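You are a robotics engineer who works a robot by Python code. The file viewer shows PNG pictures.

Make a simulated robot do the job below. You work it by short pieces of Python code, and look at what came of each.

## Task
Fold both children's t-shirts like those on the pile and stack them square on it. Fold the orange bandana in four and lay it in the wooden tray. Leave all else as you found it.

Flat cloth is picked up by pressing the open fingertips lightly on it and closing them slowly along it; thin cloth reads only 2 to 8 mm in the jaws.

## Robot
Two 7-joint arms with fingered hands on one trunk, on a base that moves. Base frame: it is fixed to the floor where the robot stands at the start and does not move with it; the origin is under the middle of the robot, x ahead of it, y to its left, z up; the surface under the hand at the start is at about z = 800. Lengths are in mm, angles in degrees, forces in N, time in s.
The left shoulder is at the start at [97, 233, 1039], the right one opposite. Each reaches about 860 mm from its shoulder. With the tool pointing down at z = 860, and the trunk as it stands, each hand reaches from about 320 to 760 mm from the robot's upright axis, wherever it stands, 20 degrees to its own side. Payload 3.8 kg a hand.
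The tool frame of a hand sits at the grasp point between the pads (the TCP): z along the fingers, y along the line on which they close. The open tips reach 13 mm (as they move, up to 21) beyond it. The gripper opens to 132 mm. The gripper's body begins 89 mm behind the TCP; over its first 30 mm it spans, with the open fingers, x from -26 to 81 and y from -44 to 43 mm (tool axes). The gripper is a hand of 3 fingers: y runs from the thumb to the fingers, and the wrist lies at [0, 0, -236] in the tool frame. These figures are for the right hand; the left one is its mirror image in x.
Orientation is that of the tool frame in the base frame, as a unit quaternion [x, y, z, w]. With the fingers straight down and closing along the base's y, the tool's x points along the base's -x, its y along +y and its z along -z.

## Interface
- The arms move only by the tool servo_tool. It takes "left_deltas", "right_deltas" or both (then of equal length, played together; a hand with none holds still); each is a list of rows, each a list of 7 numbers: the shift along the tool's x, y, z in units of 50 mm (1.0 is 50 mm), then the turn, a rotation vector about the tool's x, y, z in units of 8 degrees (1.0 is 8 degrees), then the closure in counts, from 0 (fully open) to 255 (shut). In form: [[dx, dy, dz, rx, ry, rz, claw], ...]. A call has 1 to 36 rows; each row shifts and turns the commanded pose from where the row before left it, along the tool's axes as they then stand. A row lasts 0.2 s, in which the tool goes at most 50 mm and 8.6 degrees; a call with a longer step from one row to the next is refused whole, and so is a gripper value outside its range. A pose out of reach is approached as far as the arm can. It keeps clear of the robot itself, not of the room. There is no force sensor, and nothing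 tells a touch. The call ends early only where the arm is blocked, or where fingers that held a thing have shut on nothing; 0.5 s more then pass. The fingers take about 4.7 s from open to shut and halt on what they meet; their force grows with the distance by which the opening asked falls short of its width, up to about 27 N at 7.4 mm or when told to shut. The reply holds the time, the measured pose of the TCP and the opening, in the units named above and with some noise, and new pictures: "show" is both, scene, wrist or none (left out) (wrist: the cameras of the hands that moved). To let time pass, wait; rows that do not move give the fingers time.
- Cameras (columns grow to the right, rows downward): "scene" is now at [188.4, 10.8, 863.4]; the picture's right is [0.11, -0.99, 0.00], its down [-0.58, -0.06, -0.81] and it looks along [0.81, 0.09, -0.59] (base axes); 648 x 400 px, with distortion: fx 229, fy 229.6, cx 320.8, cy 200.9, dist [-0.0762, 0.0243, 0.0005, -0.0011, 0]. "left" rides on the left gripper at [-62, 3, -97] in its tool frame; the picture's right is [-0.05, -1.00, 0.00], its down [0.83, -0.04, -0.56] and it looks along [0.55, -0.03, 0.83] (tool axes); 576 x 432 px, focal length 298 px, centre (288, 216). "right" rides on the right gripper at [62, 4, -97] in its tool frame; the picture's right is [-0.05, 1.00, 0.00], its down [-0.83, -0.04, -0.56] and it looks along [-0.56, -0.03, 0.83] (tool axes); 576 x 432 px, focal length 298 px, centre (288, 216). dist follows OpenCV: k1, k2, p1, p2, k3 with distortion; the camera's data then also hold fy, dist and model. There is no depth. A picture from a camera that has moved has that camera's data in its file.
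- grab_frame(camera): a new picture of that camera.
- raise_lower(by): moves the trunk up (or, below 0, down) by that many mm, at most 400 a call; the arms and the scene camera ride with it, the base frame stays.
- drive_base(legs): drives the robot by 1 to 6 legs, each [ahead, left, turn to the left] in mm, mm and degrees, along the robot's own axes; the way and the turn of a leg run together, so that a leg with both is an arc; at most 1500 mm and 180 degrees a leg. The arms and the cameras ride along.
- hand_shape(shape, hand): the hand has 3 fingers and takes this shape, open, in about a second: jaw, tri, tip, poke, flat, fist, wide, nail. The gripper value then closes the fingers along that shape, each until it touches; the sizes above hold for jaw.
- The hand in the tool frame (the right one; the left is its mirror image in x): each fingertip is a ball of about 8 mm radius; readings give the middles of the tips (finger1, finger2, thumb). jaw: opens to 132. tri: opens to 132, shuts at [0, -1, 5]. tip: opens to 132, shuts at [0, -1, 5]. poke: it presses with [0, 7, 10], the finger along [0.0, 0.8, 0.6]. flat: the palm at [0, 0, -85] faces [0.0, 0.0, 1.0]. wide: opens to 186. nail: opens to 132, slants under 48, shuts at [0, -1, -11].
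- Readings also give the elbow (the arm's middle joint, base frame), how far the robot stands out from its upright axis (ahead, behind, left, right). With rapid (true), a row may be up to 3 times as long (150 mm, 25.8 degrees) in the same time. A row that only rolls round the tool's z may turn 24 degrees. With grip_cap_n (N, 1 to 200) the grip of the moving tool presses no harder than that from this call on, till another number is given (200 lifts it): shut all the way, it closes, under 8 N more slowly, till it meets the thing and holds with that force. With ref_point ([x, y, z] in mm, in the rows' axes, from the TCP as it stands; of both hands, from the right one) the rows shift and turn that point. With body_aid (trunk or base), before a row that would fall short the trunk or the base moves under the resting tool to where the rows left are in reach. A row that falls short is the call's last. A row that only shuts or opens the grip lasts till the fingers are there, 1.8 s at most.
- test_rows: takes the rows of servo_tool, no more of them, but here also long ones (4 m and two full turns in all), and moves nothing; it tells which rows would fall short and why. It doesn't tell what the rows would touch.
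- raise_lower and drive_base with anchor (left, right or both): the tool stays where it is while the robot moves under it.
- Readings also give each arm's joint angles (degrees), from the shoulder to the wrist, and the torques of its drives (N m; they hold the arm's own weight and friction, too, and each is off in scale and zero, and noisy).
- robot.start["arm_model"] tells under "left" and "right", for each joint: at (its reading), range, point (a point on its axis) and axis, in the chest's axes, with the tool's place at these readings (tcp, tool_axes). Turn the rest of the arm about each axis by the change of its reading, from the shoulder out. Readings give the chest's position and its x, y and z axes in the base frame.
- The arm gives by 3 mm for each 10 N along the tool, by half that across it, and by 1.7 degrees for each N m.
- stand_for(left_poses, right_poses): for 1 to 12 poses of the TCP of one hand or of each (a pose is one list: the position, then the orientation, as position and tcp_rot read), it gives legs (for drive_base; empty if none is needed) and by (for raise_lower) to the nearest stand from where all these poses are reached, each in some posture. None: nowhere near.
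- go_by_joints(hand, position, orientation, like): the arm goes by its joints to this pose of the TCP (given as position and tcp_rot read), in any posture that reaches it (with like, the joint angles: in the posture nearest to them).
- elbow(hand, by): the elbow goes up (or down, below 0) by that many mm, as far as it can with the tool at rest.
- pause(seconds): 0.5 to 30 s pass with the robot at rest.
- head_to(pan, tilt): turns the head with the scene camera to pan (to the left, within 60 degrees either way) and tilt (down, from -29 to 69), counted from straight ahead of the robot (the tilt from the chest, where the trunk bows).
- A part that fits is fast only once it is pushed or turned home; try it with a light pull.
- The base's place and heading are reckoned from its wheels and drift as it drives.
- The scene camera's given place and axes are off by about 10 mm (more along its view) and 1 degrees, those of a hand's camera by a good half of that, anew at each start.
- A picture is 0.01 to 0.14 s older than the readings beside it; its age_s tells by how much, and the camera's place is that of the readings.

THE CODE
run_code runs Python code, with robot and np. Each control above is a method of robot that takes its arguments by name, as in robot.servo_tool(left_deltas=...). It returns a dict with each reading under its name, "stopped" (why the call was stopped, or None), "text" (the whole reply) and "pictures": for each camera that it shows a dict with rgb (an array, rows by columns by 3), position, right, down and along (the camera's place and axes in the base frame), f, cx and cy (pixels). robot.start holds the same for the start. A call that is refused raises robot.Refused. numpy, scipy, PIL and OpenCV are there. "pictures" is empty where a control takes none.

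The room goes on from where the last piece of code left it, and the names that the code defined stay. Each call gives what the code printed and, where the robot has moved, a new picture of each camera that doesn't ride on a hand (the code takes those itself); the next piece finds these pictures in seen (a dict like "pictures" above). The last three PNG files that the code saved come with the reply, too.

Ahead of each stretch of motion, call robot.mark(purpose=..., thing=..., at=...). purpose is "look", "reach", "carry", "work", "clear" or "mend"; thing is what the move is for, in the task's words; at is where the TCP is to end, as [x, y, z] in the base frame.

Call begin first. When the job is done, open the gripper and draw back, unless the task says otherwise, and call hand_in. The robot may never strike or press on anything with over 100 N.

Request:
begin()

```text
The code runs in /workdir/runs/start0.
clock: 0.0
left_position: [362.5, 242.7, 962.8]
left_tcp_rot: [-0.001, 1.0, 0.004, 0.002]
left_finger_gap: 132.0
left_shape: jaw
left_fingertips: [[-12.2, 73.7, 4.5], [11.9, 73.4, 4.4], [0.0, -75.1, 3.7]]
left_joint angles: [127.5, 94.1, -65.0, 131.6, -60.3, 99.0, -19.8]
left_joint torques: [8.14, 0.91, 5.2, -2.62, 0.05, 0.01, -0.02]
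left_elbow: [237.9, 507.0, 1139.8]
right_position: [574.6, -206.0, 925.1]
right_tcp_rot: [0.004, 1.0, 0.001, 0.001]
right_finger_gap: 132.0
right_shape: jaw
right_fingertips: [[12.2, 74.1, 5.1], [-12.2, 74.1, 4.5], [-0.2, -74.7, 3.8]]
right_joint angles: [125.4, 66.7, -76.5, 86.3, -76.8, 97.0, 139.2]
right_joint torques: [16.52, 2.07, 7.0, -0.27, -0.18, -0.03, -0.05]
right_elbow: [357.9, -408.1, 1117.9]
trunk travel left (down, up): [-331.0, 150.0]
robot x, y, heading: [-2.4, 3.4, -0.0]
stands out: [620.0, 280.0, 570.0, 480.0]
chest position: [50.0, -0.1, 1030.9]
chest axes: [[0.8615, 0.0, -0.5078], [0.0, 1.0, 0.0], [0.5078, 0.0, 0.8615]]
head pan, tilt: [6.2, 35.8]
at 0 s; pictures: scene
```

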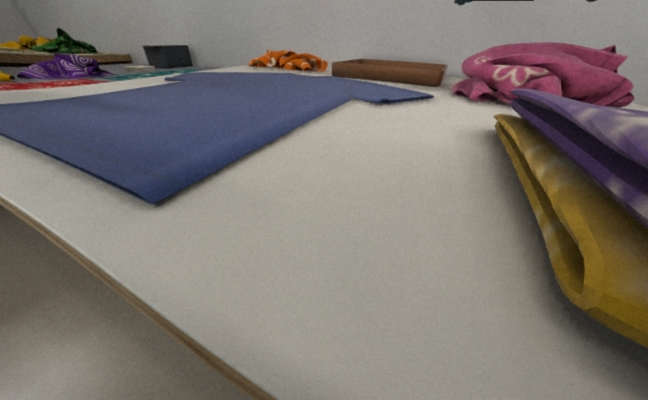

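```python
from PIL import Image
import json
print({k:v for k,v in robot.start.items() if k not in ('pictures','text')})
for c in ['left','right']:
    r=robot.grab_frame(camera=c)
    p=r['pictures'][c]
    print(c,{k:v for k,v in p.items() if k!='rgb'})
    Image.fromarray(p['rgb']).save(f'{c}.png')
p=robot.start['pictures']['scene']
print({k:v for k,v in p.items() if k!='rgb'})
Image.fromarray(p['rgb']).resize((1296,800),Image.LANCZOS).save('scene0.png')
```

```text
{'stopped': None, 'clock': 0.0, 'left_position': [362.5, 242.7, 962.8], 'left_tcp_rot': [-0.001, 1.0, 0.004, 0.002], 'left_finger_gap': 132.0, 'left_shape': 'jaw', 'left_fingertips': [[-12.2, 73.7, 4.5], [11.9, 73.4, 4.4], [0.0, -75.1, 3.7]], 'left_joint angles': [127.5, 94.1, -65.0, 131.6, -60.3, 99.0, -19.8], 'left_joint torques': [8.14, 0.91, 5.2, -2.62, 0.05, 0.01, -0.02], 'left_elbow': [237.9, 507.0, 1139.8], 'right_position': [574.6, -206.0, 925.1], 'right_tcp_rot': [0.004, 1.0, 0.001, 0.001], 'right_finger_gap': 132.0, 'right_shape': 'jaw', 'right_fingertips': [[12.2, 74.1, 5.1], [-12.2, 74.1, 4.5], [-0.2, -74.7, 3.8]], 'right_joint angles': [125.4, 66.7, -76.5, 86.3, -76.8, 97.0, 139.2], 'right_joint torques': [16.52, 2.07, 7.0, -0.27, -0.18, -0.03, -0.05], 'right_elbow': [357.9, -408.1, 1117.9], 'trunk travel left (down, up)': [-331.0, 150.0], 'robot x, y, heading': [-2.4, 3.4, -0.0], 'stands out': [620.0, 280.0, 570.0, 480.0], 'chest position': [50.0, -0.1, 1030.9], 'chest axes': [[0.8615, 0.0, -0.5078], [0.0, 1.0, 0.0], [0.5078, 0.0, 0.8615]], 'head pan, tilt': [6.2, 35.8], 'arm_model': {'left': {'at': [127.53, 94.14, -65.02, 131.57, -60.31, 99.03, -19.78], 'range': [[-66.0, 170.0], [-23.0, 147.0], [-147.0, 147.0], [2.0, 144.0], [-164.0, 164.0], [-115.0, 115.0], [-172.0, 172.0]], 'point': [[20.0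, 173.9, 0.0], [36.2, 233.2, 31.4], [53.5, 319.3, 71.9], [107.0, 506.7, 189.4], [139.9, 429.0, 242.5], [182.9, 240.8, 303.3], [211.1, 241.3, 256.0]], 'axis': [[0.0, -0.9553, -0.2955], [-0.6091, -0.2344, 0.7577], [-0.179, -0.89, -0.4193], [0.8784, 0.0473, -0.4755], [-0.2126, 0.9298, -0.3004], [0.8069, 0.3405, 0.4827], [-0.5109, -0.0079, 0.8596]], 'slides': [False, False, False, False, False, False, False], 'tcp': [303.7, 242.7, 100.1], 'tool_axes': [[-0.8596, -0.0021, -0.511], [-0.0059, 1.0, 0.0057], [0.5109, 0.0079, -0.8596]]}, 'right': {'at': [125.41, 66.66, -76.55, 86.33, -76.84, 97.04, 139.18], 'range': [[-66.0, 170.0], [-23.0, 147.0], [-147.0, 147.0], [2.0, 144.0], [-164.0, 164.0], [-115.0, 115.0], [-172.0, 172.0]], 'point': [[20.0, -173.9, 0.0], [36.6, -233.4, 30.8], [87.9, -292.9, 87.3], [221.2, -408.4, 231.1], [283.6, -357.0, 289.5], [385.0, -206.2, 378.6], [413.0, -206.1, 331.3]], 'axis': [[0.0, -0.9553, 0.2955], [0.5794, -0.2409, -0.7786], [0.5296, -0.6149, 0.5843], [-0.7076, 0.0596, 0.7041], [0.5007, 0.7453, 0.4402], [-0.6465, 0.6602, -0.3824], [0.5099, 0.0011, -0.8602]], 'slides': [False, False, False, False, False, False, False], 'tcp': [505.5, -205.9, 175.3], 'tool_axes': [[-0.8602, 0.0085, -0.5099], [0.0068, 1.0, 0.0053], [0.5099, 0.0011, -0.8602]]}}}
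left {'position': array([ 424.1,  245.2, 1061.2]), 'right': array([ 0.0529, -0.9986, -0.0082]), 'down': array([-0.8325, -0.0487,  0.5519]), 'along': array([-0.5515, -0.0224, -0.8339]), 'f': 297.9, 'cx': 288.0, 'cy': 216.0, 'age_s': 0.052}
right {'position': array([ 511.5, -201.6, 1022.5]), 'right': array([0.0616, 0.9981, 0.0015]), 'down': array([ 0.8289, -0.052 ,  0.5569]), 'along': array([ 0.5559, -0.0331, -0.8306]), 'f': 297.9, 'cx': 288.0, 'cy': 216.0, 'age_s': 0.041}
{'position': array([188.4,  10.8, 863.4]), 'right': array([ 0.1078, -0.9942,  0.    ]), 'down': array([-0.582 , -0.0631, -0.8107]), 'along': array([ 0.806 ,  0.0874, -0.5855]), 'f': 229.0, 'cx': 320.8, 'cy': 200.9, 'fy': 229.6, 'dist': array([-0.0762,  0.0243,  0.0005, -0.0011,  0.    ]), 'model': 'radial', 'age_s': 0.028}
at 0 s; pictures: left.png, right.png, scene0.png
```

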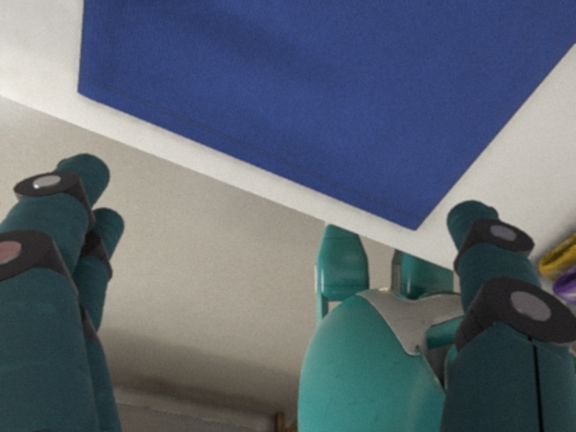

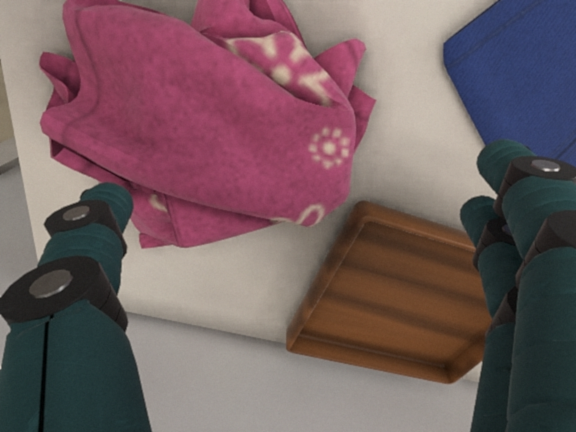

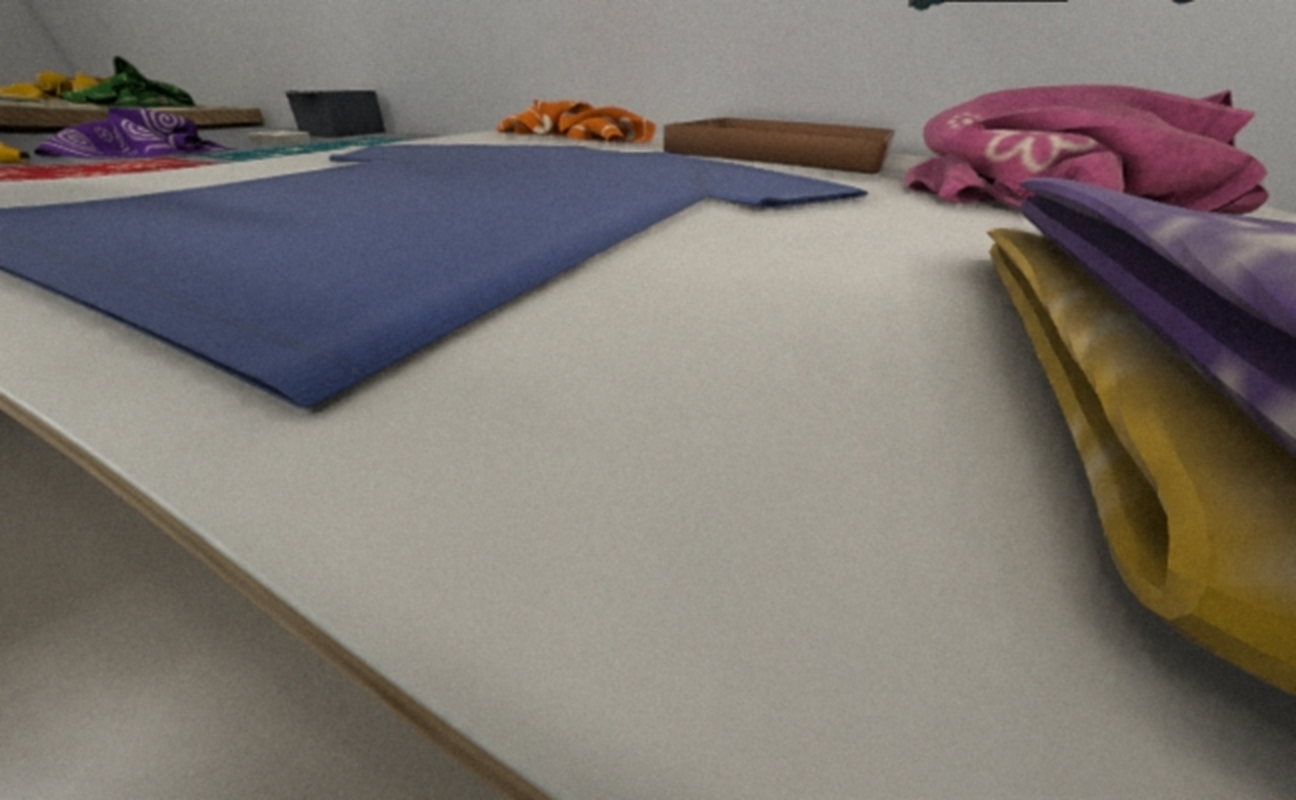

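```python
import cv2
from scipy.spatial.transform import Rotation as R
def ray(p,u,v):
    if 'dist' in p and p['dist'] is not None:
        K=np.array([[p['f'],0,p['cx']],[0,p.get('fy',p['f']),p['cy']],[0,0,1.]])
        x,y=cv2.undistortPointsIter(np.array([[[u,v]]],float),K,np.array(p['dist']),None,None,(3,50,1e-9))[0,0]
    else:
        x,y=(u-p['cx'])/p['f'],(v-p['cy'])/p['f']
    d=np.array(p['right'])*x+np.array(p['down'])*y+np.array(p['along'])
    return d/np.linalg.norm(d)
def bp(p,u,v,z=800):
    d=ray(p,u,v); o=np.array(p['position']); return o+d*(z-o[2])/d[2]
def proj(p,P):
    P=np.asarray(P,float); q=P-np.array(p['position'])
    X=q@np.array(p['right']);Y=q@np.array(p['down']);Z=q@np.array(p['along'])
    Zs=np.where(Z>1,Z,1)
    x=X/Zs;y=Y/Zs
    ok=Z>1
    if 'dist' in p and p['dist'] is not None:
        k1,k2,p1,p2,k3=p['dist']; r2=x*x+y*y
        ok=ok&(r2<4)
        s=1+k1*r2+k2*r2**2+k3*r2**3
        x,y=x*s+2*p1*x*y+p2*(r2+2*x*x), y*s+p1*(r2+2*y*y)+2*p2*x*y
    u=x*p['f']+p['cx'];v=y*p.get('fy',p['f'])+p['cy']
    return np.where(ok,u,-1e4),np.where(ok,v,-1e4)
def ortho(p,x0,x1,y0,y1,z=800,s=1.0,grid=100,tf=None):
    # image up = +x, image left = +y
    xs=np.arange(x1,x0,-1/s); ys=np.arange(y1,y0,-1/s)
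    X,Y=np.meshgrid(xs,ys,indexing='ij')
    P=np.stack([X,Y,np.full_like(X,z)],-1)
    if tf is not None: P=tf(P)
    u,v=proj(p,P)
    im=cv2.remap(np.ascontiguousarray(p['rgb']),u.astype(np.float32),v.astype(np.float32),cv2.INTER_CUBIC)
    if grid:
        ov=im.copy()
        for x in range(int(np.ceil(x0/grid))*grid,int(x1)+1,grid):
            r=int(round((x1-x)*s)); cv2.line(ov,(0,r),(im.shape[1],r),(0,255,255),1)
        for y in range(int(np.ceil(y0/grid))*grid,int(y1)+1,grid):
            c=int(round((y1-y)*s)); cv2.line(ov,(c,0),(c,im.shape[0]),(0,255,255),1)
        im=cv2.addWeighted(im,0.7,ov,0.3,0)
        for x in range(int(np.ceil(x0/grid))*grid,int(x1)+1,grid):
            r=int(round((x1-x)*s)); cv2.putText(im,str(x),(2,r-2),0,0.4,(255,0,0),1)
        for y in range(int(np.ceil(y0/grid))*grid,int(y1)+1,grid):
            c=int(round((y1-y)*s)); cv2.putText(im,str(y),(c+2,12),0,0.4,(255,0,0),1)
    return im
def save(im,n,k=1):
    I=Image.fromarray(im)
    if k!=1: I=I.resize((int(I.width*k),int(I.height*k)),Image.LANCZOS)
    I.save(n)
pics={}
pics['s0']=robot.start['pictures']['scene']
pics['l0']=robot.grab_frame(camera='left')['pictures']['left']
pics['r0']=robot.grab_frame(camera='right')['pictures']['right']
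for uv in [(0,197),(275,399),(157,204),(433,96),(497,116)]: print(uv,bp(pics['s0'],*uv))
for uv in [(0,97),(450,268),(78,92),(416,230)]: print(uv,bp(pics['l0'],*uv))
robot.mark(purpose='look',thing='table with the shirts',at=[362,243,1112])
r=robot.raise_lower(by=150)
print(r['text'])
```

```text
(0, 197) [261.6486245  183.07519341 800.        ]
(275, 399) [200.77066501  22.23626903 800.        ]
(157, 204) [264.74419439  98.06086921 800.        ]
(433, 96) [ 544.08258321 -110.35857205  800.        ]
(497, 116) [ 450.93688648 -151.57085258  800.        ]
(0, 97) [356.68328903 485.44073452 800.        ]
(450, 268) [188.93908     43.16461837 800.        ]
(78, 92) [364.28061798 418.4908545  800.        ]
(416, 230) [241.3071278   99.14394014 800.        ]
clock: 2.4
left_position: [363.9, 242.9, 1110.3]
left_tcp_rot: [-0.002, 1.0, 0.005, 0.0]
left_finger_gap: 132.0
left_shape: jaw
left_fingertips: [[-12.2, 73.7, 4.5], [11.9, 73.4, 4.4], [0.0, -75.1, 3.7]]
left_joint angles: [82.4, 74.0, -43.6, 117.9, -72.2, 109.0, -23.2]
left_joint torques: [11.79, 5.68, 6.44, -1.34, 0.17, 0.11, 0.03]
left_elbow: [225.8, 486.0, 1244.1]
right_position: [575.9, -206.2, 1071.6]
right_tcp_rot: [0.004, 1.0, 0.001, -0.001]
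right_finger_gap: 132.0
right_shape: jaw
right_fingertips: [[12.2, 74.1, 5.1], [-12.2, 74.1, 4.5], [-0.2, -74.7, 3.8]]
right_joint angles: [99.3, 48.2, -72.4, 62.2, -82.4, 98.2, 126.3]
right_joint torques: [19.44, 4.8, 6.57, 0.53, -0.21, 0.07, 0.07]
right_elbow: [319.0, -354.8, 1261.9]
trunk travel left (down, up): [-481.0, 0.0]
robot x, y, heading: [-2.3, 3.4, -0.0]
stands out: [630.0, 280.0, 560.0, 420.0]
chest position: [-17.2, 0.0, 1183.5]
chest axes: [[0.9926, 0.0, -0.1211], [0.0, 1.0, 0.0], [0.1211, 0.0, 0.9926]]
head pan, tilt: [6.2, 35.8]
at 2 s; pictures: scene
```

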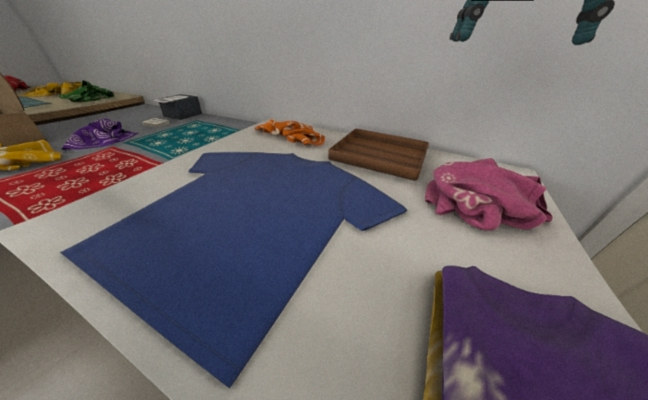

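```python
pics['s1']=seen['scene']
print({k:v for k,v in pics['s1'].items() if k!='rgb'})
pics['l1']=robot.grab_frame(camera='left')['pictures']['left']
pics['r1']=robot.grab_frame(camera='right')['pictures']['right']
save(np.hstack([pics['l1']['rgb'],pics['r1']['rgb']]),'a.png',1.3)
save(pics['s1']['rgb'],'b.png',2)
save(ortho(pics['s1'],0,1100,-600,800,s=0.9),'c.png')
```

```text
{'position': array([ 208.4,   10.8, 1050.6]), 'right': array([ 1.078e-01, -9.942e-01, -1.000e-04]), 'down': array([-0.5828, -0.0631, -0.8102]), 'along': array([ 0.8054,  0.0874, -0.5862]), 'f': 229.0, 'cx': 320.8, 'cy': 200.9, 'fy': 229.6, 'dist': array([-0.0762,  0.0243,  0.0005, -0.0011,  0.    ]), 'model': 'radial', 'age_s': 0.042}
at 2 s; pictures: a.png, b.png, c.png
```

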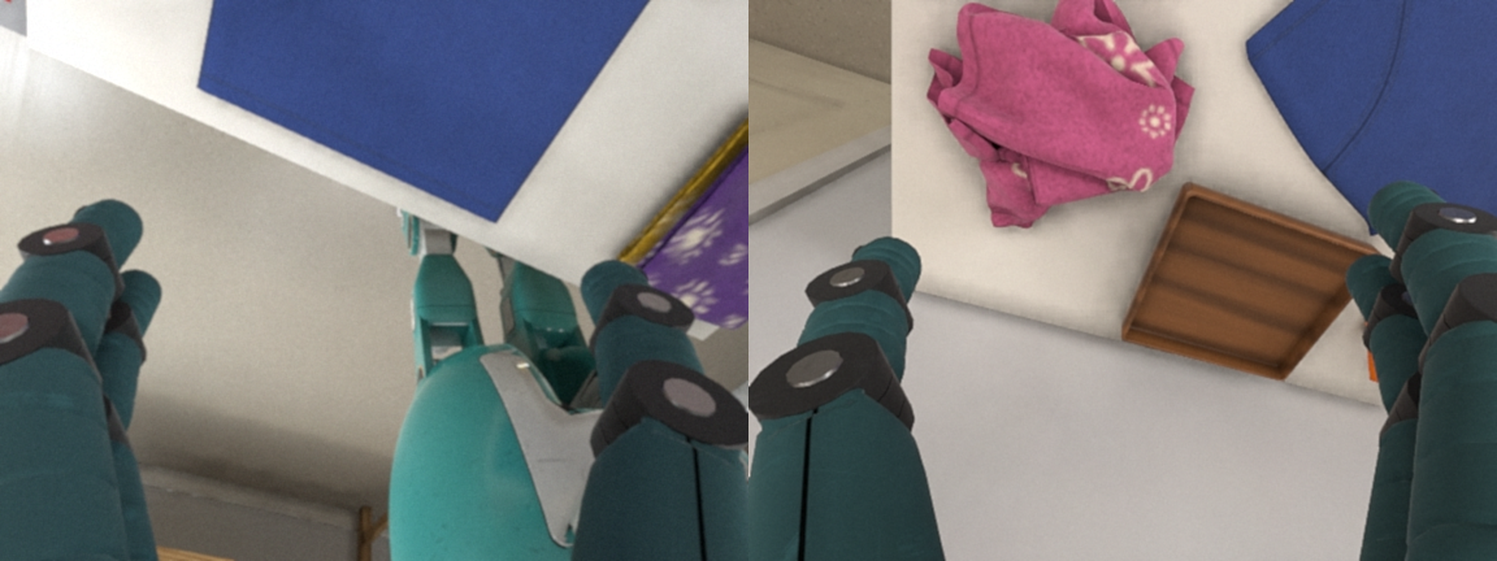

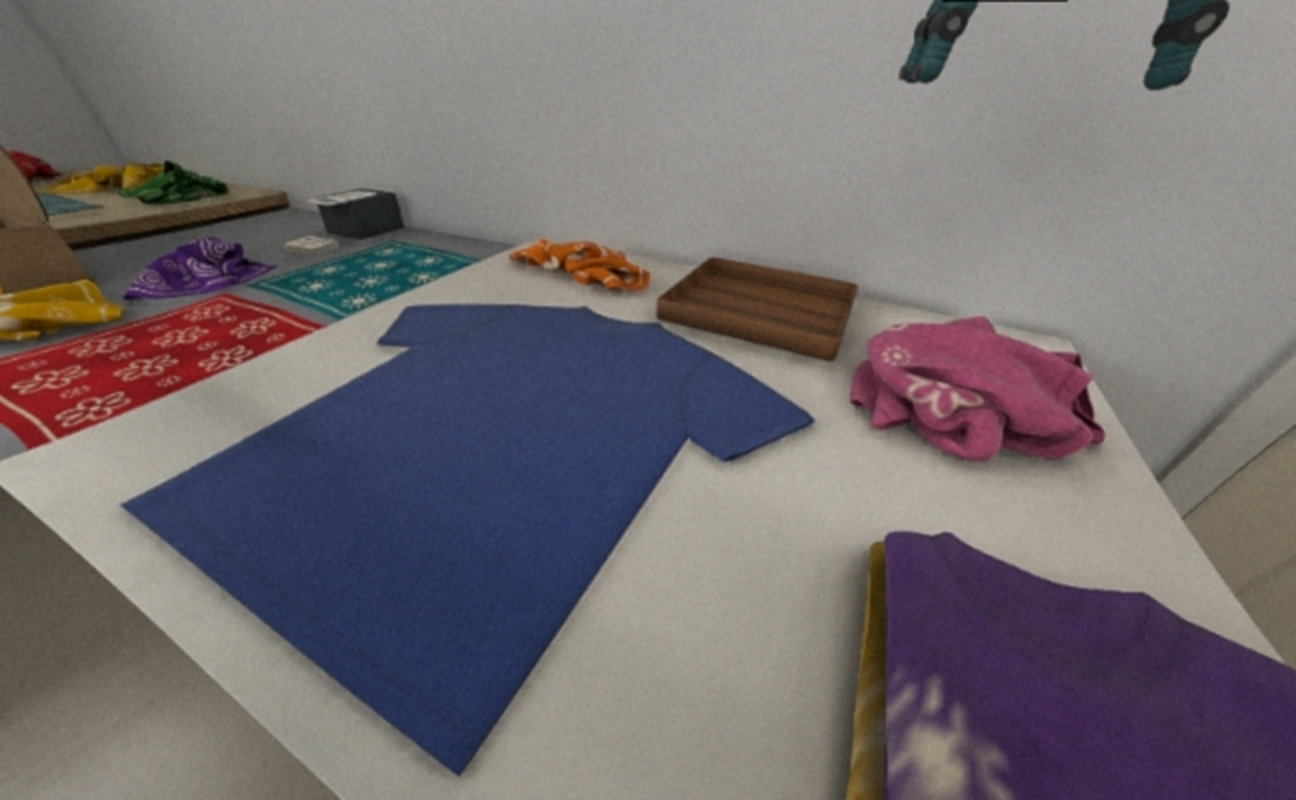

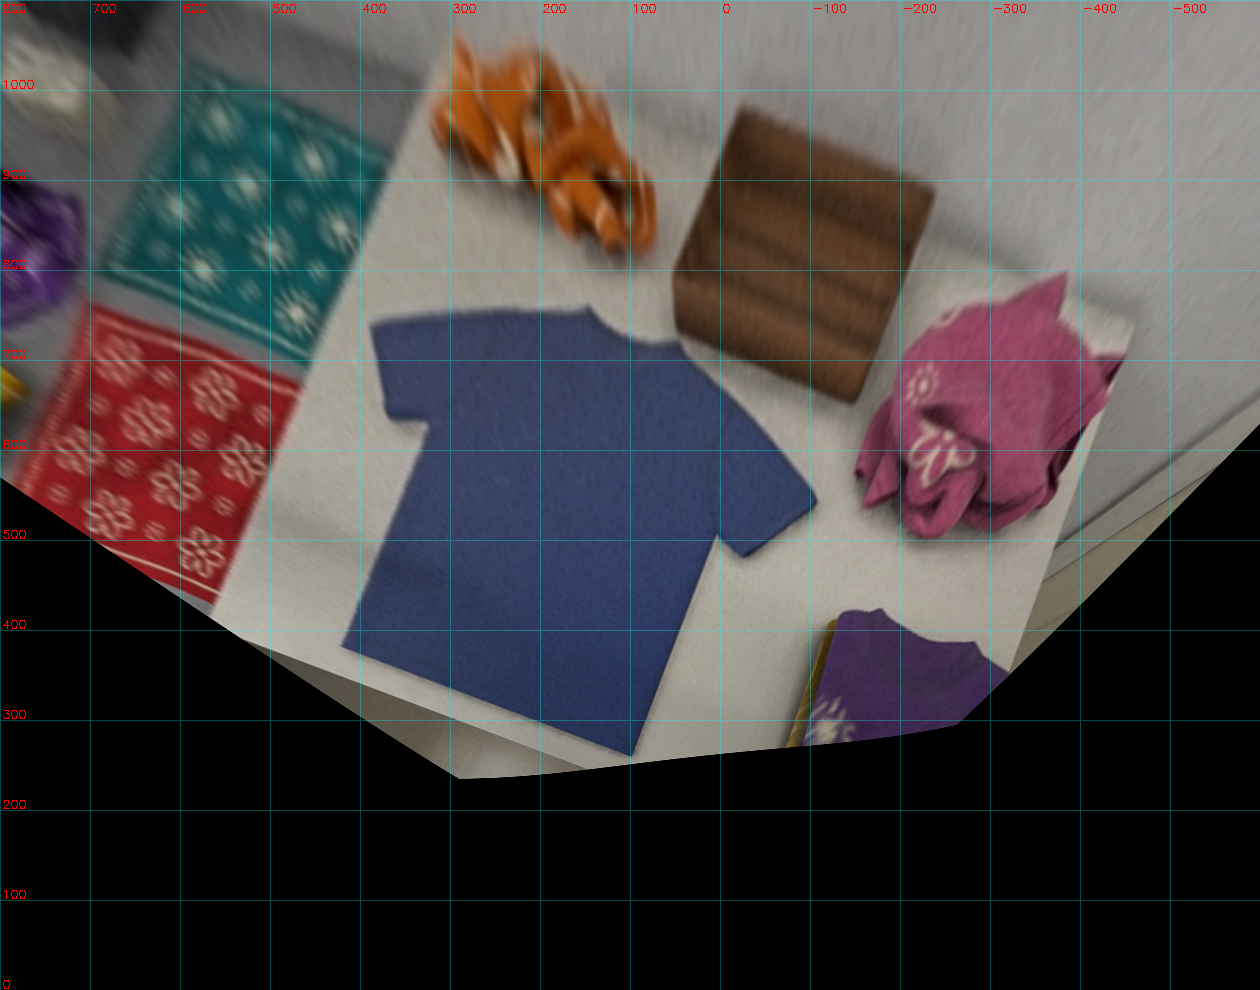

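```python
robot.mark(purpose='look',thing='pile of folded shirts',at=[576,-206,1072])
r=robot.head_to(pan=-50,tilt=55)
pics['s2']=r['pictures']['scene']
print({k:v for k,v in pics['s2'].items() if k!='rgb'})
save(pics['s2']['rgb'],'b.png',2)
save(ortho(pics['s2'],0,800,-600,300,s=1.2),'c.png')
```

```text
{'position': array([ 174.8,  -45.5, 1020.2]), 'right': array([-0.564 , -0.8258,  0.    ]), 'down': array([-0.6769,  0.4623, -0.5728]), 'along': array([ 0.473 , -0.3231, -0.8197]), 'f': 229.0, 'cx': 320.8, 'cy': 200.9, 'fy': 229.6, 'dist': array([-0.0762,  0.0243,  0.0005, -0.0011,  0.    ]), 'model': 'radial', 'age_s': 0.048}
at 4 s; pictures: scene, b.png, c.png
```

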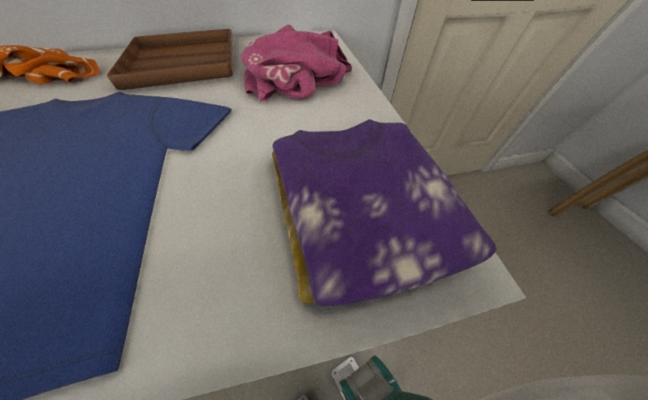

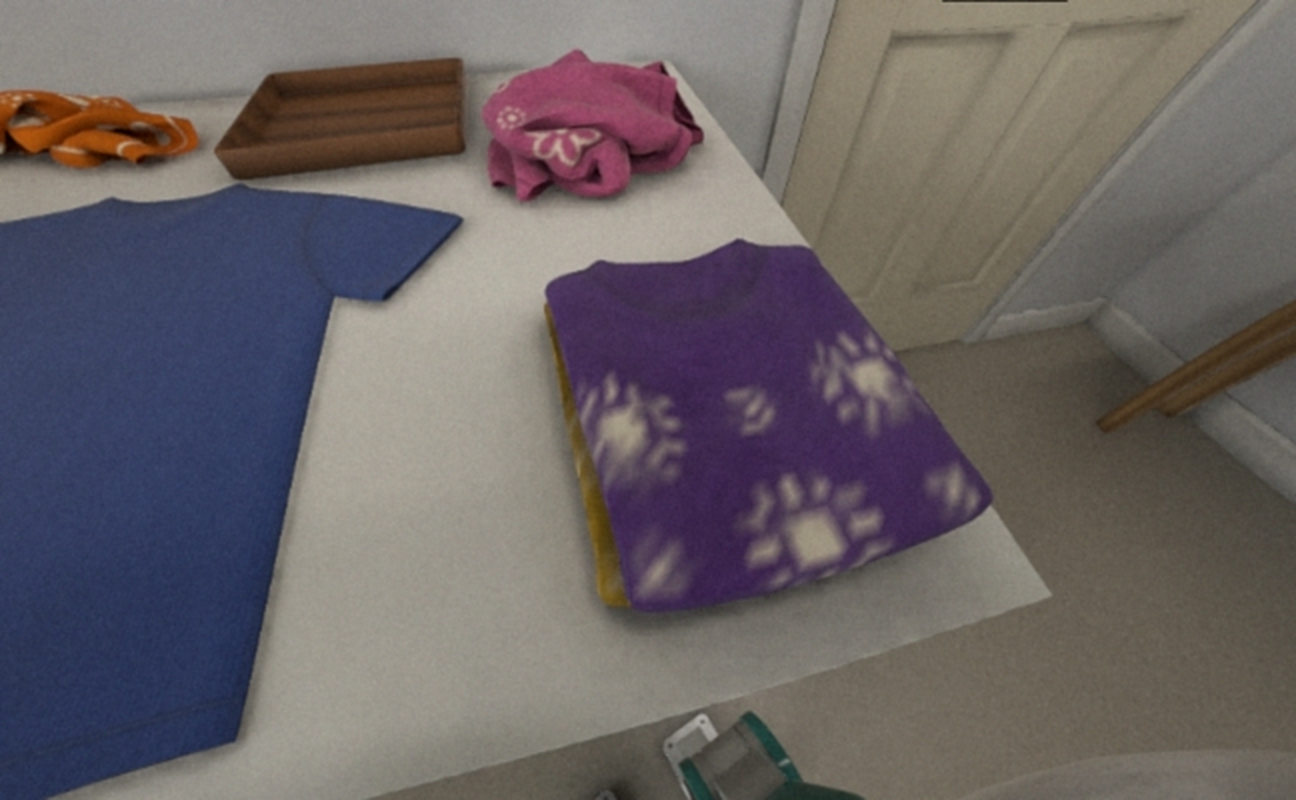

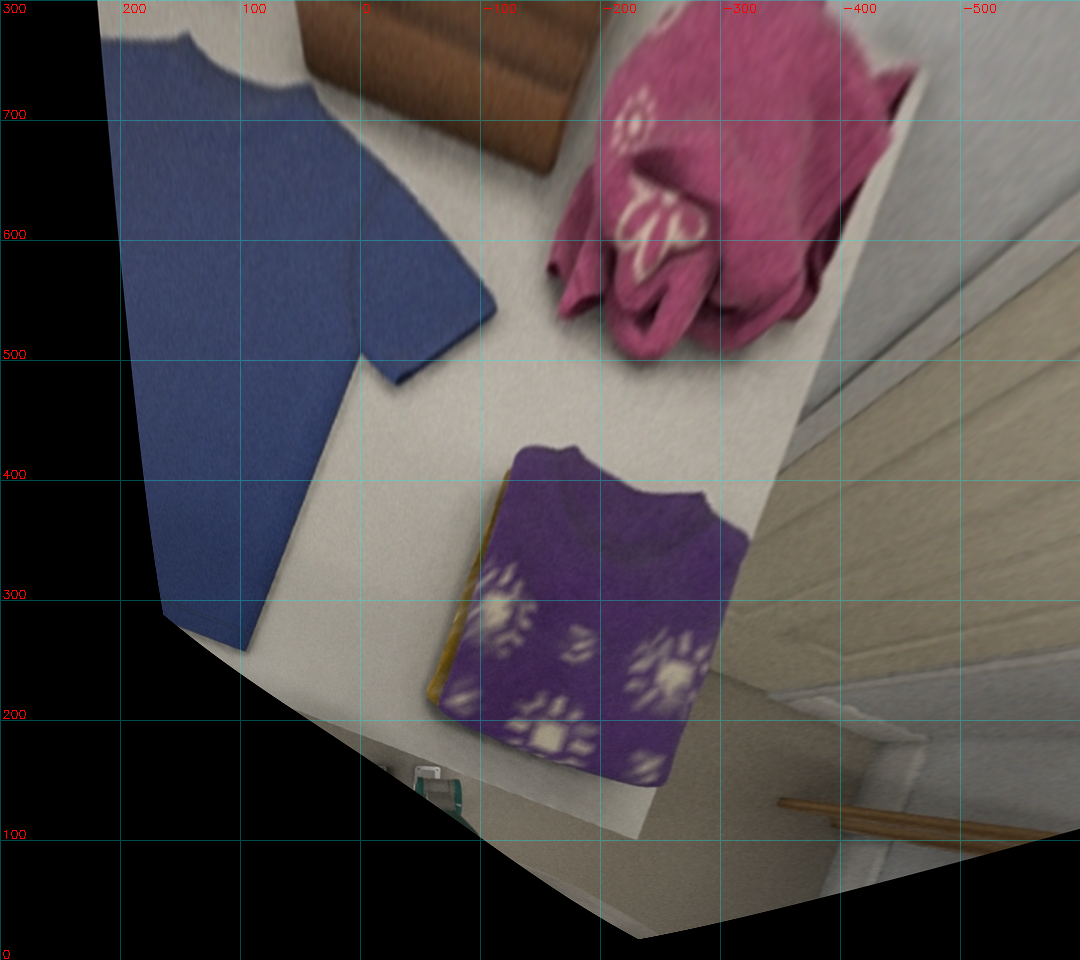

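```python
p=pics['s0']; save(p['rgb'][70:400,440:648],'a.png',3)
def tri(obs):
    A=np.zeros((3,3));b=np.zeros(3)
    for p,u,v in obs:
        d=ray(p,u,v);M=np.eye(3)-np.outer(d,d);A+=M;b+=M@np.array(p['position'])
    X=np.linalg.solve(A,b)
    return X,[np.round(np.array(proj(p,X))-[u,v],1) for p,u,v in obs]
S0,S1,S2,L0,L1,R0,R1=[pics[k] for k in ['s0','s1','s2','l0','l1','r0','r1']]
print('hemR',tri([(S0,157,204),(S1,229.5,387),(S2,118.5,370)]),tri([(L0,416,230),(L1,497/1.3,222/1.3)]))
print('hemL',tri([(L0,78,92),(L1,197/1.3,88/1.3)]),bp(S1,61,252.5))
print('slvR',tri([(S0,433,96),(S1,407,210.5),(S2,231.5,109)]),tri([(R0,443,46),(R1,1246/1.3-576,42/1.3)]))
print('purple far left',tri([(S0,512,92),(S1,443,268),(S2,273,143)]))
print('yellow far left',tri([(S0,495,116),(S1,435,273),(S2,272.5,153)]))
for z in (800,830,845):
  print(z,[np.round(bp(S2,u/2,v/2,z)) for u,v in [(546,285),(808,247),(995,500),(632,610),(602,602)]])
print('table',[np.round(bp(S2,u/2,v/2)) for u,v in [(1051,595),(370,799),(672,61)]],[np.round(bp(S1,u/2,v/2)) for u,v in [(0,484),(340,799),(0,462),(520,247)]])
```

```text
hemR (array([259.33653477,  95.70036991, 802.10656327]), [array([-5.2,  3.7]), array([2.4, 1.4]), array([-3. , -2.6])]) (array([243.61035655, 100.06331411, 802.65532086]), [array([ 0.7, -0.3]), array([-0.4,  0.2])])
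hemL (array([365.85253408, 412.36841068, 809.00504957]), [array([0.4, 0.6]), array([-0.2, -0.5])]) [381.44051839 418.48450895 800.        ]
slvR (array([ 543.00519977, -111.25383578,  799.18196484]), [array([0.7, 0.8]), array([ 1.5, -0.4]), array([-2. ,  0.7])]) (array([ 532.5146626 , -104.6120735 ,  807.09624803]), [array([ 0.4, -1. ]), array([-0.2,  0.6])])
purple far left (array([ 389.19208375, -117.44339486,  832.47278487]), [array([-0.2,  1.4]), array([2.5, 0.6]), array([-2.4, -0. ])])
yellow far left (array([ 396.50954231, -116.33865011,  811.89657578]), [array([-0.5,  1.4]), array([2.4, 1.1]), array([-2.4, -0.6])])
800 [array([ 425., -133.,  800.]), array([ 350., -324.,  800.]), array([ 144., -252.,  800.]), array([210., -64., 800.]), array([221., -55., 800.])]
830 [array([ 391., -121.,  830.]), array([ 326., -286.,  830.]), array([ 148., -223.,  830.]), array([205., -62., 830.]), array([214., -54., 830.])]
845 [array([ 374., -115.,  845.]), array([ 315., -267.,  845.]), array([ 150., -209.,  845.]), array([203., -61., 845.]), array([211., -53., 845.])]
table [array([ 100., -230.,  800.]), array([209.,  56., 800.]), array([ 732., -475.,  800.])] [array([391., 532., 800.]), array([246., 147., 800.]), array([413., 564., 800.]), array([999., 316., 800.])]
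at 4 s; pictures: a.png
```

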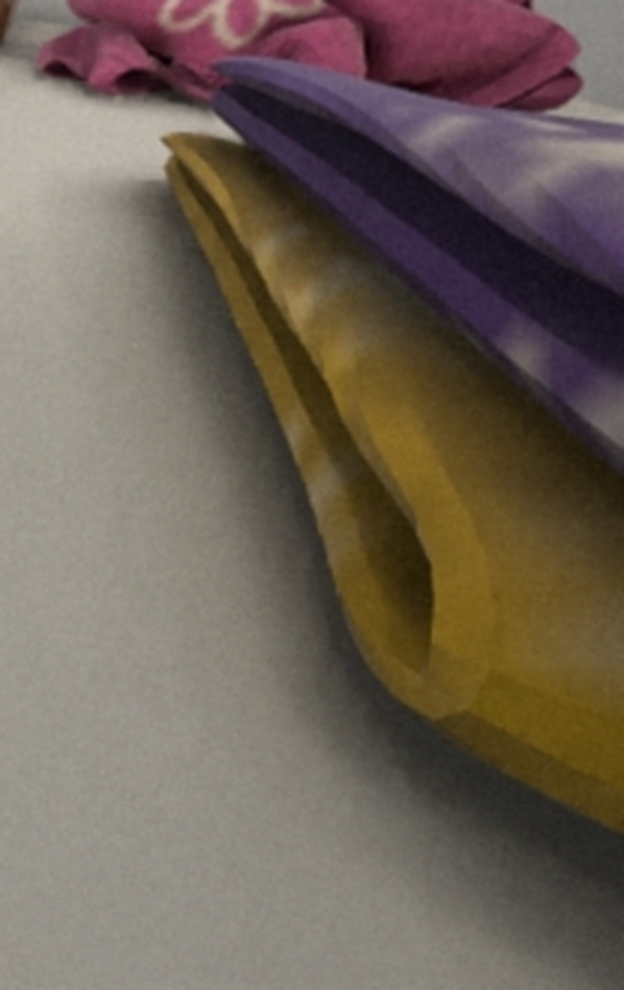

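```python
TH=np.radians(-20.9)
UX=np.array([np.cos(TH),np.sin(TH),0]);VX=np.array([-np.sin(TH),np.cos(TH),0]);ZX=np.array([0,0,1.])
RT=np.stack([UX,VX,ZX],1)   # table -> base
def T2B(P): return np.asarray(P,float)@RT.T
def B2T(P): return np.asarray(P,float)@RT
RD=np.diag([-1.,1,-1])
def ori(yaw=0,tu=0,tv=0):
    # yaw: tool y along +v at 0 (deg about z); tu: lean about u; tv: lean about v   (table frame -> base rotation)
    return R.from_matrix(RT@R.from_rotvec(np.radians([tu,tv,0])).as_matrix()@R.from_euler('z',yaw,degrees=True).as_matrix()@RD)
def pose(P,o): return list(map(float,np.r_[T2B(P),o.as_quat()]))
AM=robot.start['arm_model']
def fk(h,q):
    m=AM[h];Rm=np.eye(3);t=np.zeros(3);pts=[]
    for i in range(7):
        a=np.array(m['axis'][i]);pt=np.array(m['point'][i]);pts.append(Rm@pt+t)
        Ri=R.from_rotvec(a/np.linalg.norm(a)*np.radians(q[i]-m['at'][i])).as_matrix()
        t=t+Rm@(pt-Ri@pt);Rm=Rm@Ri
    return Rm@np.array(m['tcp'])+t,Rm@np.array(m['tool_axes']).T,pts
from scipy.optimize import least_squares
def ik(h,P,o,chest,q0):
    cp,cA=np.array(chest[0]),np.array(chest[1])
    Pc=cA@(np.array(P)-cp);Rc=cA@o.as_matrix()
    rg=np.array(AM[h]['range']);q0=np.clip(q0,rg[:,0]+1,rg[:,1]-1)
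    def f(q):
        p,Rm,_=fk(h,q)
        return np.r_[p-Pc,R.from_matrix(Rm@Rc.T).as_rotvec()*300,(q-q0)*0.01]
    s=least_squares(f,q0,bounds=(rg[:,0],rg[:,1]),max_nfev=60)
    return s.x,np.linalg.norm(s.fun[:6])
st=robot.grab_frame(camera='scene'); print(list(st.keys()))
for nm,uv in dict(hemR=(229.5,387),hemL=(61,252.5),pitL=(205,173.5),slvLlo=(189,171),slvLhi=(204,153),neckL=(293,153),neckR=(330,161),slvRhi=(407,210.5),slvRlo=(362,230),pitR=(344.5,219)).items():
    print(nm,np.round(B2T(bp(S1,*uv,803))))
for yl,yr in [(0,0),(180,0),(0,180),(180,180)]:
    Lp=[pose([530,590,808],ori(yl)),pose([530,295,830],ori(yl,15)),pose([225,195,808],ori(yl)),pose([225,330,830],ori(yl,-15))]
    Rp=[pose([225,505,808],ori(yr)),pose([225,370,830],ori(yr,15)),pose([530,110,808],ori(yr)),pose([530,405,830],ori(yr,-15))]
    r=robot.stand_for(left_poses=Lp,right_poses=Rp); print(yl,yr,r['text'])
```

```text
['stopped', 'text', 'taken', 'pictures']
hemR [208. 184. 803.]
hemL [207. 522. 803.]
pitL [470. 521. 803.]
slvLlo [462. 566. 803.]
slvLhi [547. 617. 803.]
neckL [652. 402. 803.]
neckR [653. 296. 803.]
slvRhi [539.  92. 803.]
slvRlo [456. 147. 803.]
pitR [468. 182. 803.]
0 0 legs: [[75.0, 300.0, 0.0], [0.0, 0.0, -15.0]]
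by: -200.0
180 0 legs: [[75.0, 300.0, 0.0], [0.0, 0.0, -15.0]]
by: -200.0
0 180 legs: [[75.0, 300.0, 0.0], [0.0, 0.0, -15.0]]
by: -200.0
180 180 legs: [[75.0, 300.0, 0.0], [0.0, 0.0, -15.0]]
by: -200.0
at 4 s; pictures: scene
```

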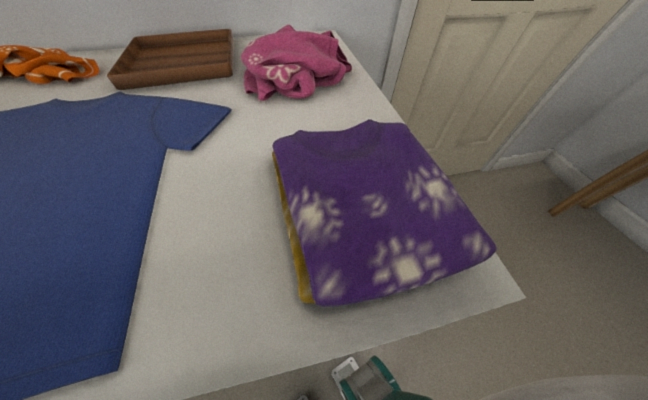

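```python
def chest_at(f,su,sv,head=TH):
    # f: 0 = top, 1 = start height ; stand in table coords
    x=-15+67*f;z=1183.5-152.6*f;pt=np.radians(7+23.5*f)
    Rz=R.from_euler('z',head).as_matrix()
    A=(Rz@R.from_euler('y',pt).as_matrix()).T
    return T2B([su,sv,0])+Rz@np.array([x,0,z]),A
qL=np.array([82.4,74,-43.6,117.9,-72.2,100,-23.2]);qR=np.array([99.3,48.2,-72.4,62.2,-82.4,98.2,126.3])
for f,su in [(0,-40),(0.35,-50),(0.5,-70)]:
  ch=chest_at(f,su,352)
  print('f',f,su)
  for h,q0,yaw,pts in [('left',qL,0,[([530,590,808],0),([530,295,830],15),([225,195,808],0),([225,330,830],-15),([630,420,808],0)]),('right',qR,0,[([225,505,808],0),([225,370,830],15),([530,110,808],0),([530,405,830],-15),([630,280,808],0)])]:
    for P,t in pts:
        q,e=ik(h,T2B(P),ori(yaw,t),ch,q0); print(h,P,np.round(q),round(e,1))
```

```text
f 0 -40
left [530, 590, 808] [  72.   42.  -68.   61. -100.   78.  -57.] 0.0
left [530, 295, 830] [ 93. -11. -88.  11. -93.  83. -49.] 31.8
left [225, 195, 808] [  78.    0.  -80.   89. -113.   88.   13.] 0.0
left [225, 330, 830] [  61.   32.  -72.  125. -121.   83.   10.] 0.0
left [630, 420, 808] [ 86.   6. -69.  11. -99.  72. -69.] 47.1
right [225, 505, 808] [ 136.  -15. -128.   89.  -32.   26.  172.] 0.0
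right [225, 370, 830] [  38.   20.  -51.  125. -134.  106.  172.] 0.0
right [530, 110, 808] [ 76.  44. -79.  61. -92.  73. 123.] 0.0
right [530, 405, 830] [ 94. -10. -93.  11. -88.  82. 130.] 30.1
right [630, 280, 808] [ 87.   7. -87.  11. -81.  70. 110.] 46.2
f 0.35 -50
left [530, 590, 808] [  81.   50.  -64.   72. -100.   85.  -52.] 0.0
left [530, 295, 830] [106.  -8. -89.  11. -89.  89. -50.] 13.6
left [225, 195, 808] [  90.    3.  -75.   95. -109.   94.   18.] 0.0
left [225, 330, 830] [  76.   35.  -68.  132. -114.   87.   17.] 0.0
left [630, 420, 808] [100.  10. -86.  11. -81.  77. -69.] 26.4
right [225, 505, 808] [ 152.   -8. -125.   95.  -29.   29.  172.] 0.0
right [225, 370, 830] [  46.   17.  -42.  130. -132.  115.  172.] 16.9
right [530, 110, 808] [ 86.  53. -75.  72. -92.  79. 128.] 0.0
right [530, 405, 830] [107.  -7. -93.  11. -84.  89. 130.] 11.8
right [630, 280, 808] [100.  10. -83.  11. -83.  78. 110.] 25.5
f 0.5 -70
left [530, 590, 808] [ 86.  51. -62.  70. -99.  88. -54.] 0.0
left [530, 295, 830] [112.  -6. -90.  11. -87.  90. -51.] 17.2
left [225, 195, 808] [  97.    6.  -74.   95. -105.   94.   18.] 0.0
left [225, 330, 830] [  79.   35.  -62.  131. -111.   91.   16.] 0.0
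left [630, 420, 808] [105.  12. -83.  11. -83.  79. -70.] 30.8
right [225, 505, 808] [ 155.   -4. -124.   96.  -31.   32.  172.] 0.0
right [225, 370, 830] [  53.   19.  -39.  129. -127.  115.  172.] 26.7
right [530, 110, 808] [ 92.  54. -73.  70. -92.  82. 126.] 0.0
right [530, 405, 830] [112.  -5. -86.  11. -91.  91. 129.] 15.4
right [630, 280, 808] [104.  12. -77.  11. -89.  80. 110.] 29.8
at 4 s; pictures: none, as the robot has not moved
```

```python
state={}
def upd(r):
    for k,v in r.items():
        if k not in('pictures','text'): state[k]=v
    return r
def brief():
    for h in('left','right'):
        P=B2T(state[h+'_position']);print(h,np.round(P,1),'gap',state[h+'_finger_gap'],'q',np.round(state[h+'_joint angles']))
    b=state['robot x, y, heading'];print('base',np.round(B2T([b[0],b[1],0])[:2]),b[2],'stopped',state['stopped'],'t',state['clock'])
def drive_to(su,sv,head=np.degrees(TH),**kw):
    b=state['robot x, y, heading'];d=T2B([su,sv,0])[:2]-np.array(b[:2])
    a=np.radians(b[2]);dl=np.array([[np.cos(a),np.sin(a)],[-np.sin(a),np.cos(a)]])@d
    t=np.radians(head-b[2])
    if abs(t)>np.radians(0.4):
        V=np.array([[np.sin(t),-(1-np.cos(t))],[1-np.cos(t),np.sin(t)]])/t; dl=np.linalg.solve(V,dl)
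    else: t=0
    return upd(robot.drive_base(legs=[[float(dl[0]),float(dl[1]),float(np.degrees(t))]],**kw))
state['robot x, y, heading']=[-2.3,3.4,0]
robot.mark(purpose='reach',thing='blue t-shirt',at=list(T2B([300,595,1110])))
r=drive_to(-65,352); brief()
r=upd(robot.head_to(pan=0,tilt=42))
pics['s3']=r['pictures']['scene']
pics['l3']=robot.grab_frame(camera='left')['pictures']['left']
pics['r3']=robot.grab_frame(camera='right')['pictures']['right']
def tortho(p,u0=150,u1=880,v0=-200,v1=720,z=803,s=1.2,grid=100): return ortho(p,u0,u1,v0,v1,z,s,grid,tf=T2B)
save(np.hstack([pics['l3']['rgb'],pics['r3']['rgb']]),'a.png')
save(tortho(pics['s3']),'c.png')
print(r['text'])
```

```text
left [ 296.1  600.6 1113.1] gap 132.0 q [ 83.  74. -44. 118. -72. 109. -23.]
right [ 511.9  153.2 1074.8] gap 132.0 q [100.  48. -72.  62. -82.  98. 126.]
base [-66. 360.] -20.3 stopped None t 7.8
clock: 9.2
left_position: [491.0, 456.2, 1112.8]
left_tcp_rot: [0.175, 0.984, 0.005, 0.004]
left_finger_gap: 132.0
left_shape: jaw
left_fingertips: [[-12.2, 73.7, 4.5], [11.9, 73.4, 4.4], [0.0, -75.1, 3.7]]
left_joint angles: [82.7, 74.1, -43.5, 118.0, -72.1, 109.0, -23.1]
left_joint torques: [11.61, 4.86, 6.07, -1.45, 0.05, 0.05, -0.05]
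left_elbow: [448.0, 731.9, 1245.0]
right_position: [533.1, -38.6, 1075.2]
right_tcp_rot: [0.182, 0.983, 0.0, 0.003]
right_finger_gap: 132.0
right_shape: jaw
right_fingertips: [[12.2, 74.1, 5.1], [-12.2, 74.1, 4.5], [-0.2, -74.7, 3.8]]
right_joint angles: [99.6, 48.4, -72.3, 62.5, -82.4, 98.3, 126.5]
right_joint torques: [19.4, 4.53, 6.2, 0.4, -0.17, -0.07, -0.03]
right_elbow: [240.9, -89.0, 1263.0]
trunk travel left (down, up): [-482.0, 0.0]
robot x, y, heading: [66.8, 359.8, -20.4]
stands out: [620.0, 280.0, 560.0, 420.0]
chest position: [49.6, 361.6, 1183.7]
chest axes: [[0.9302, -0.3469, -0.1203], [0.3494, 0.937, 0.0], [0.1127, -0.042, 0.9927]]
head pan, tilt: [-0.1, 42.0]
at 9 s; pictures: scene, a.png, c.png
```

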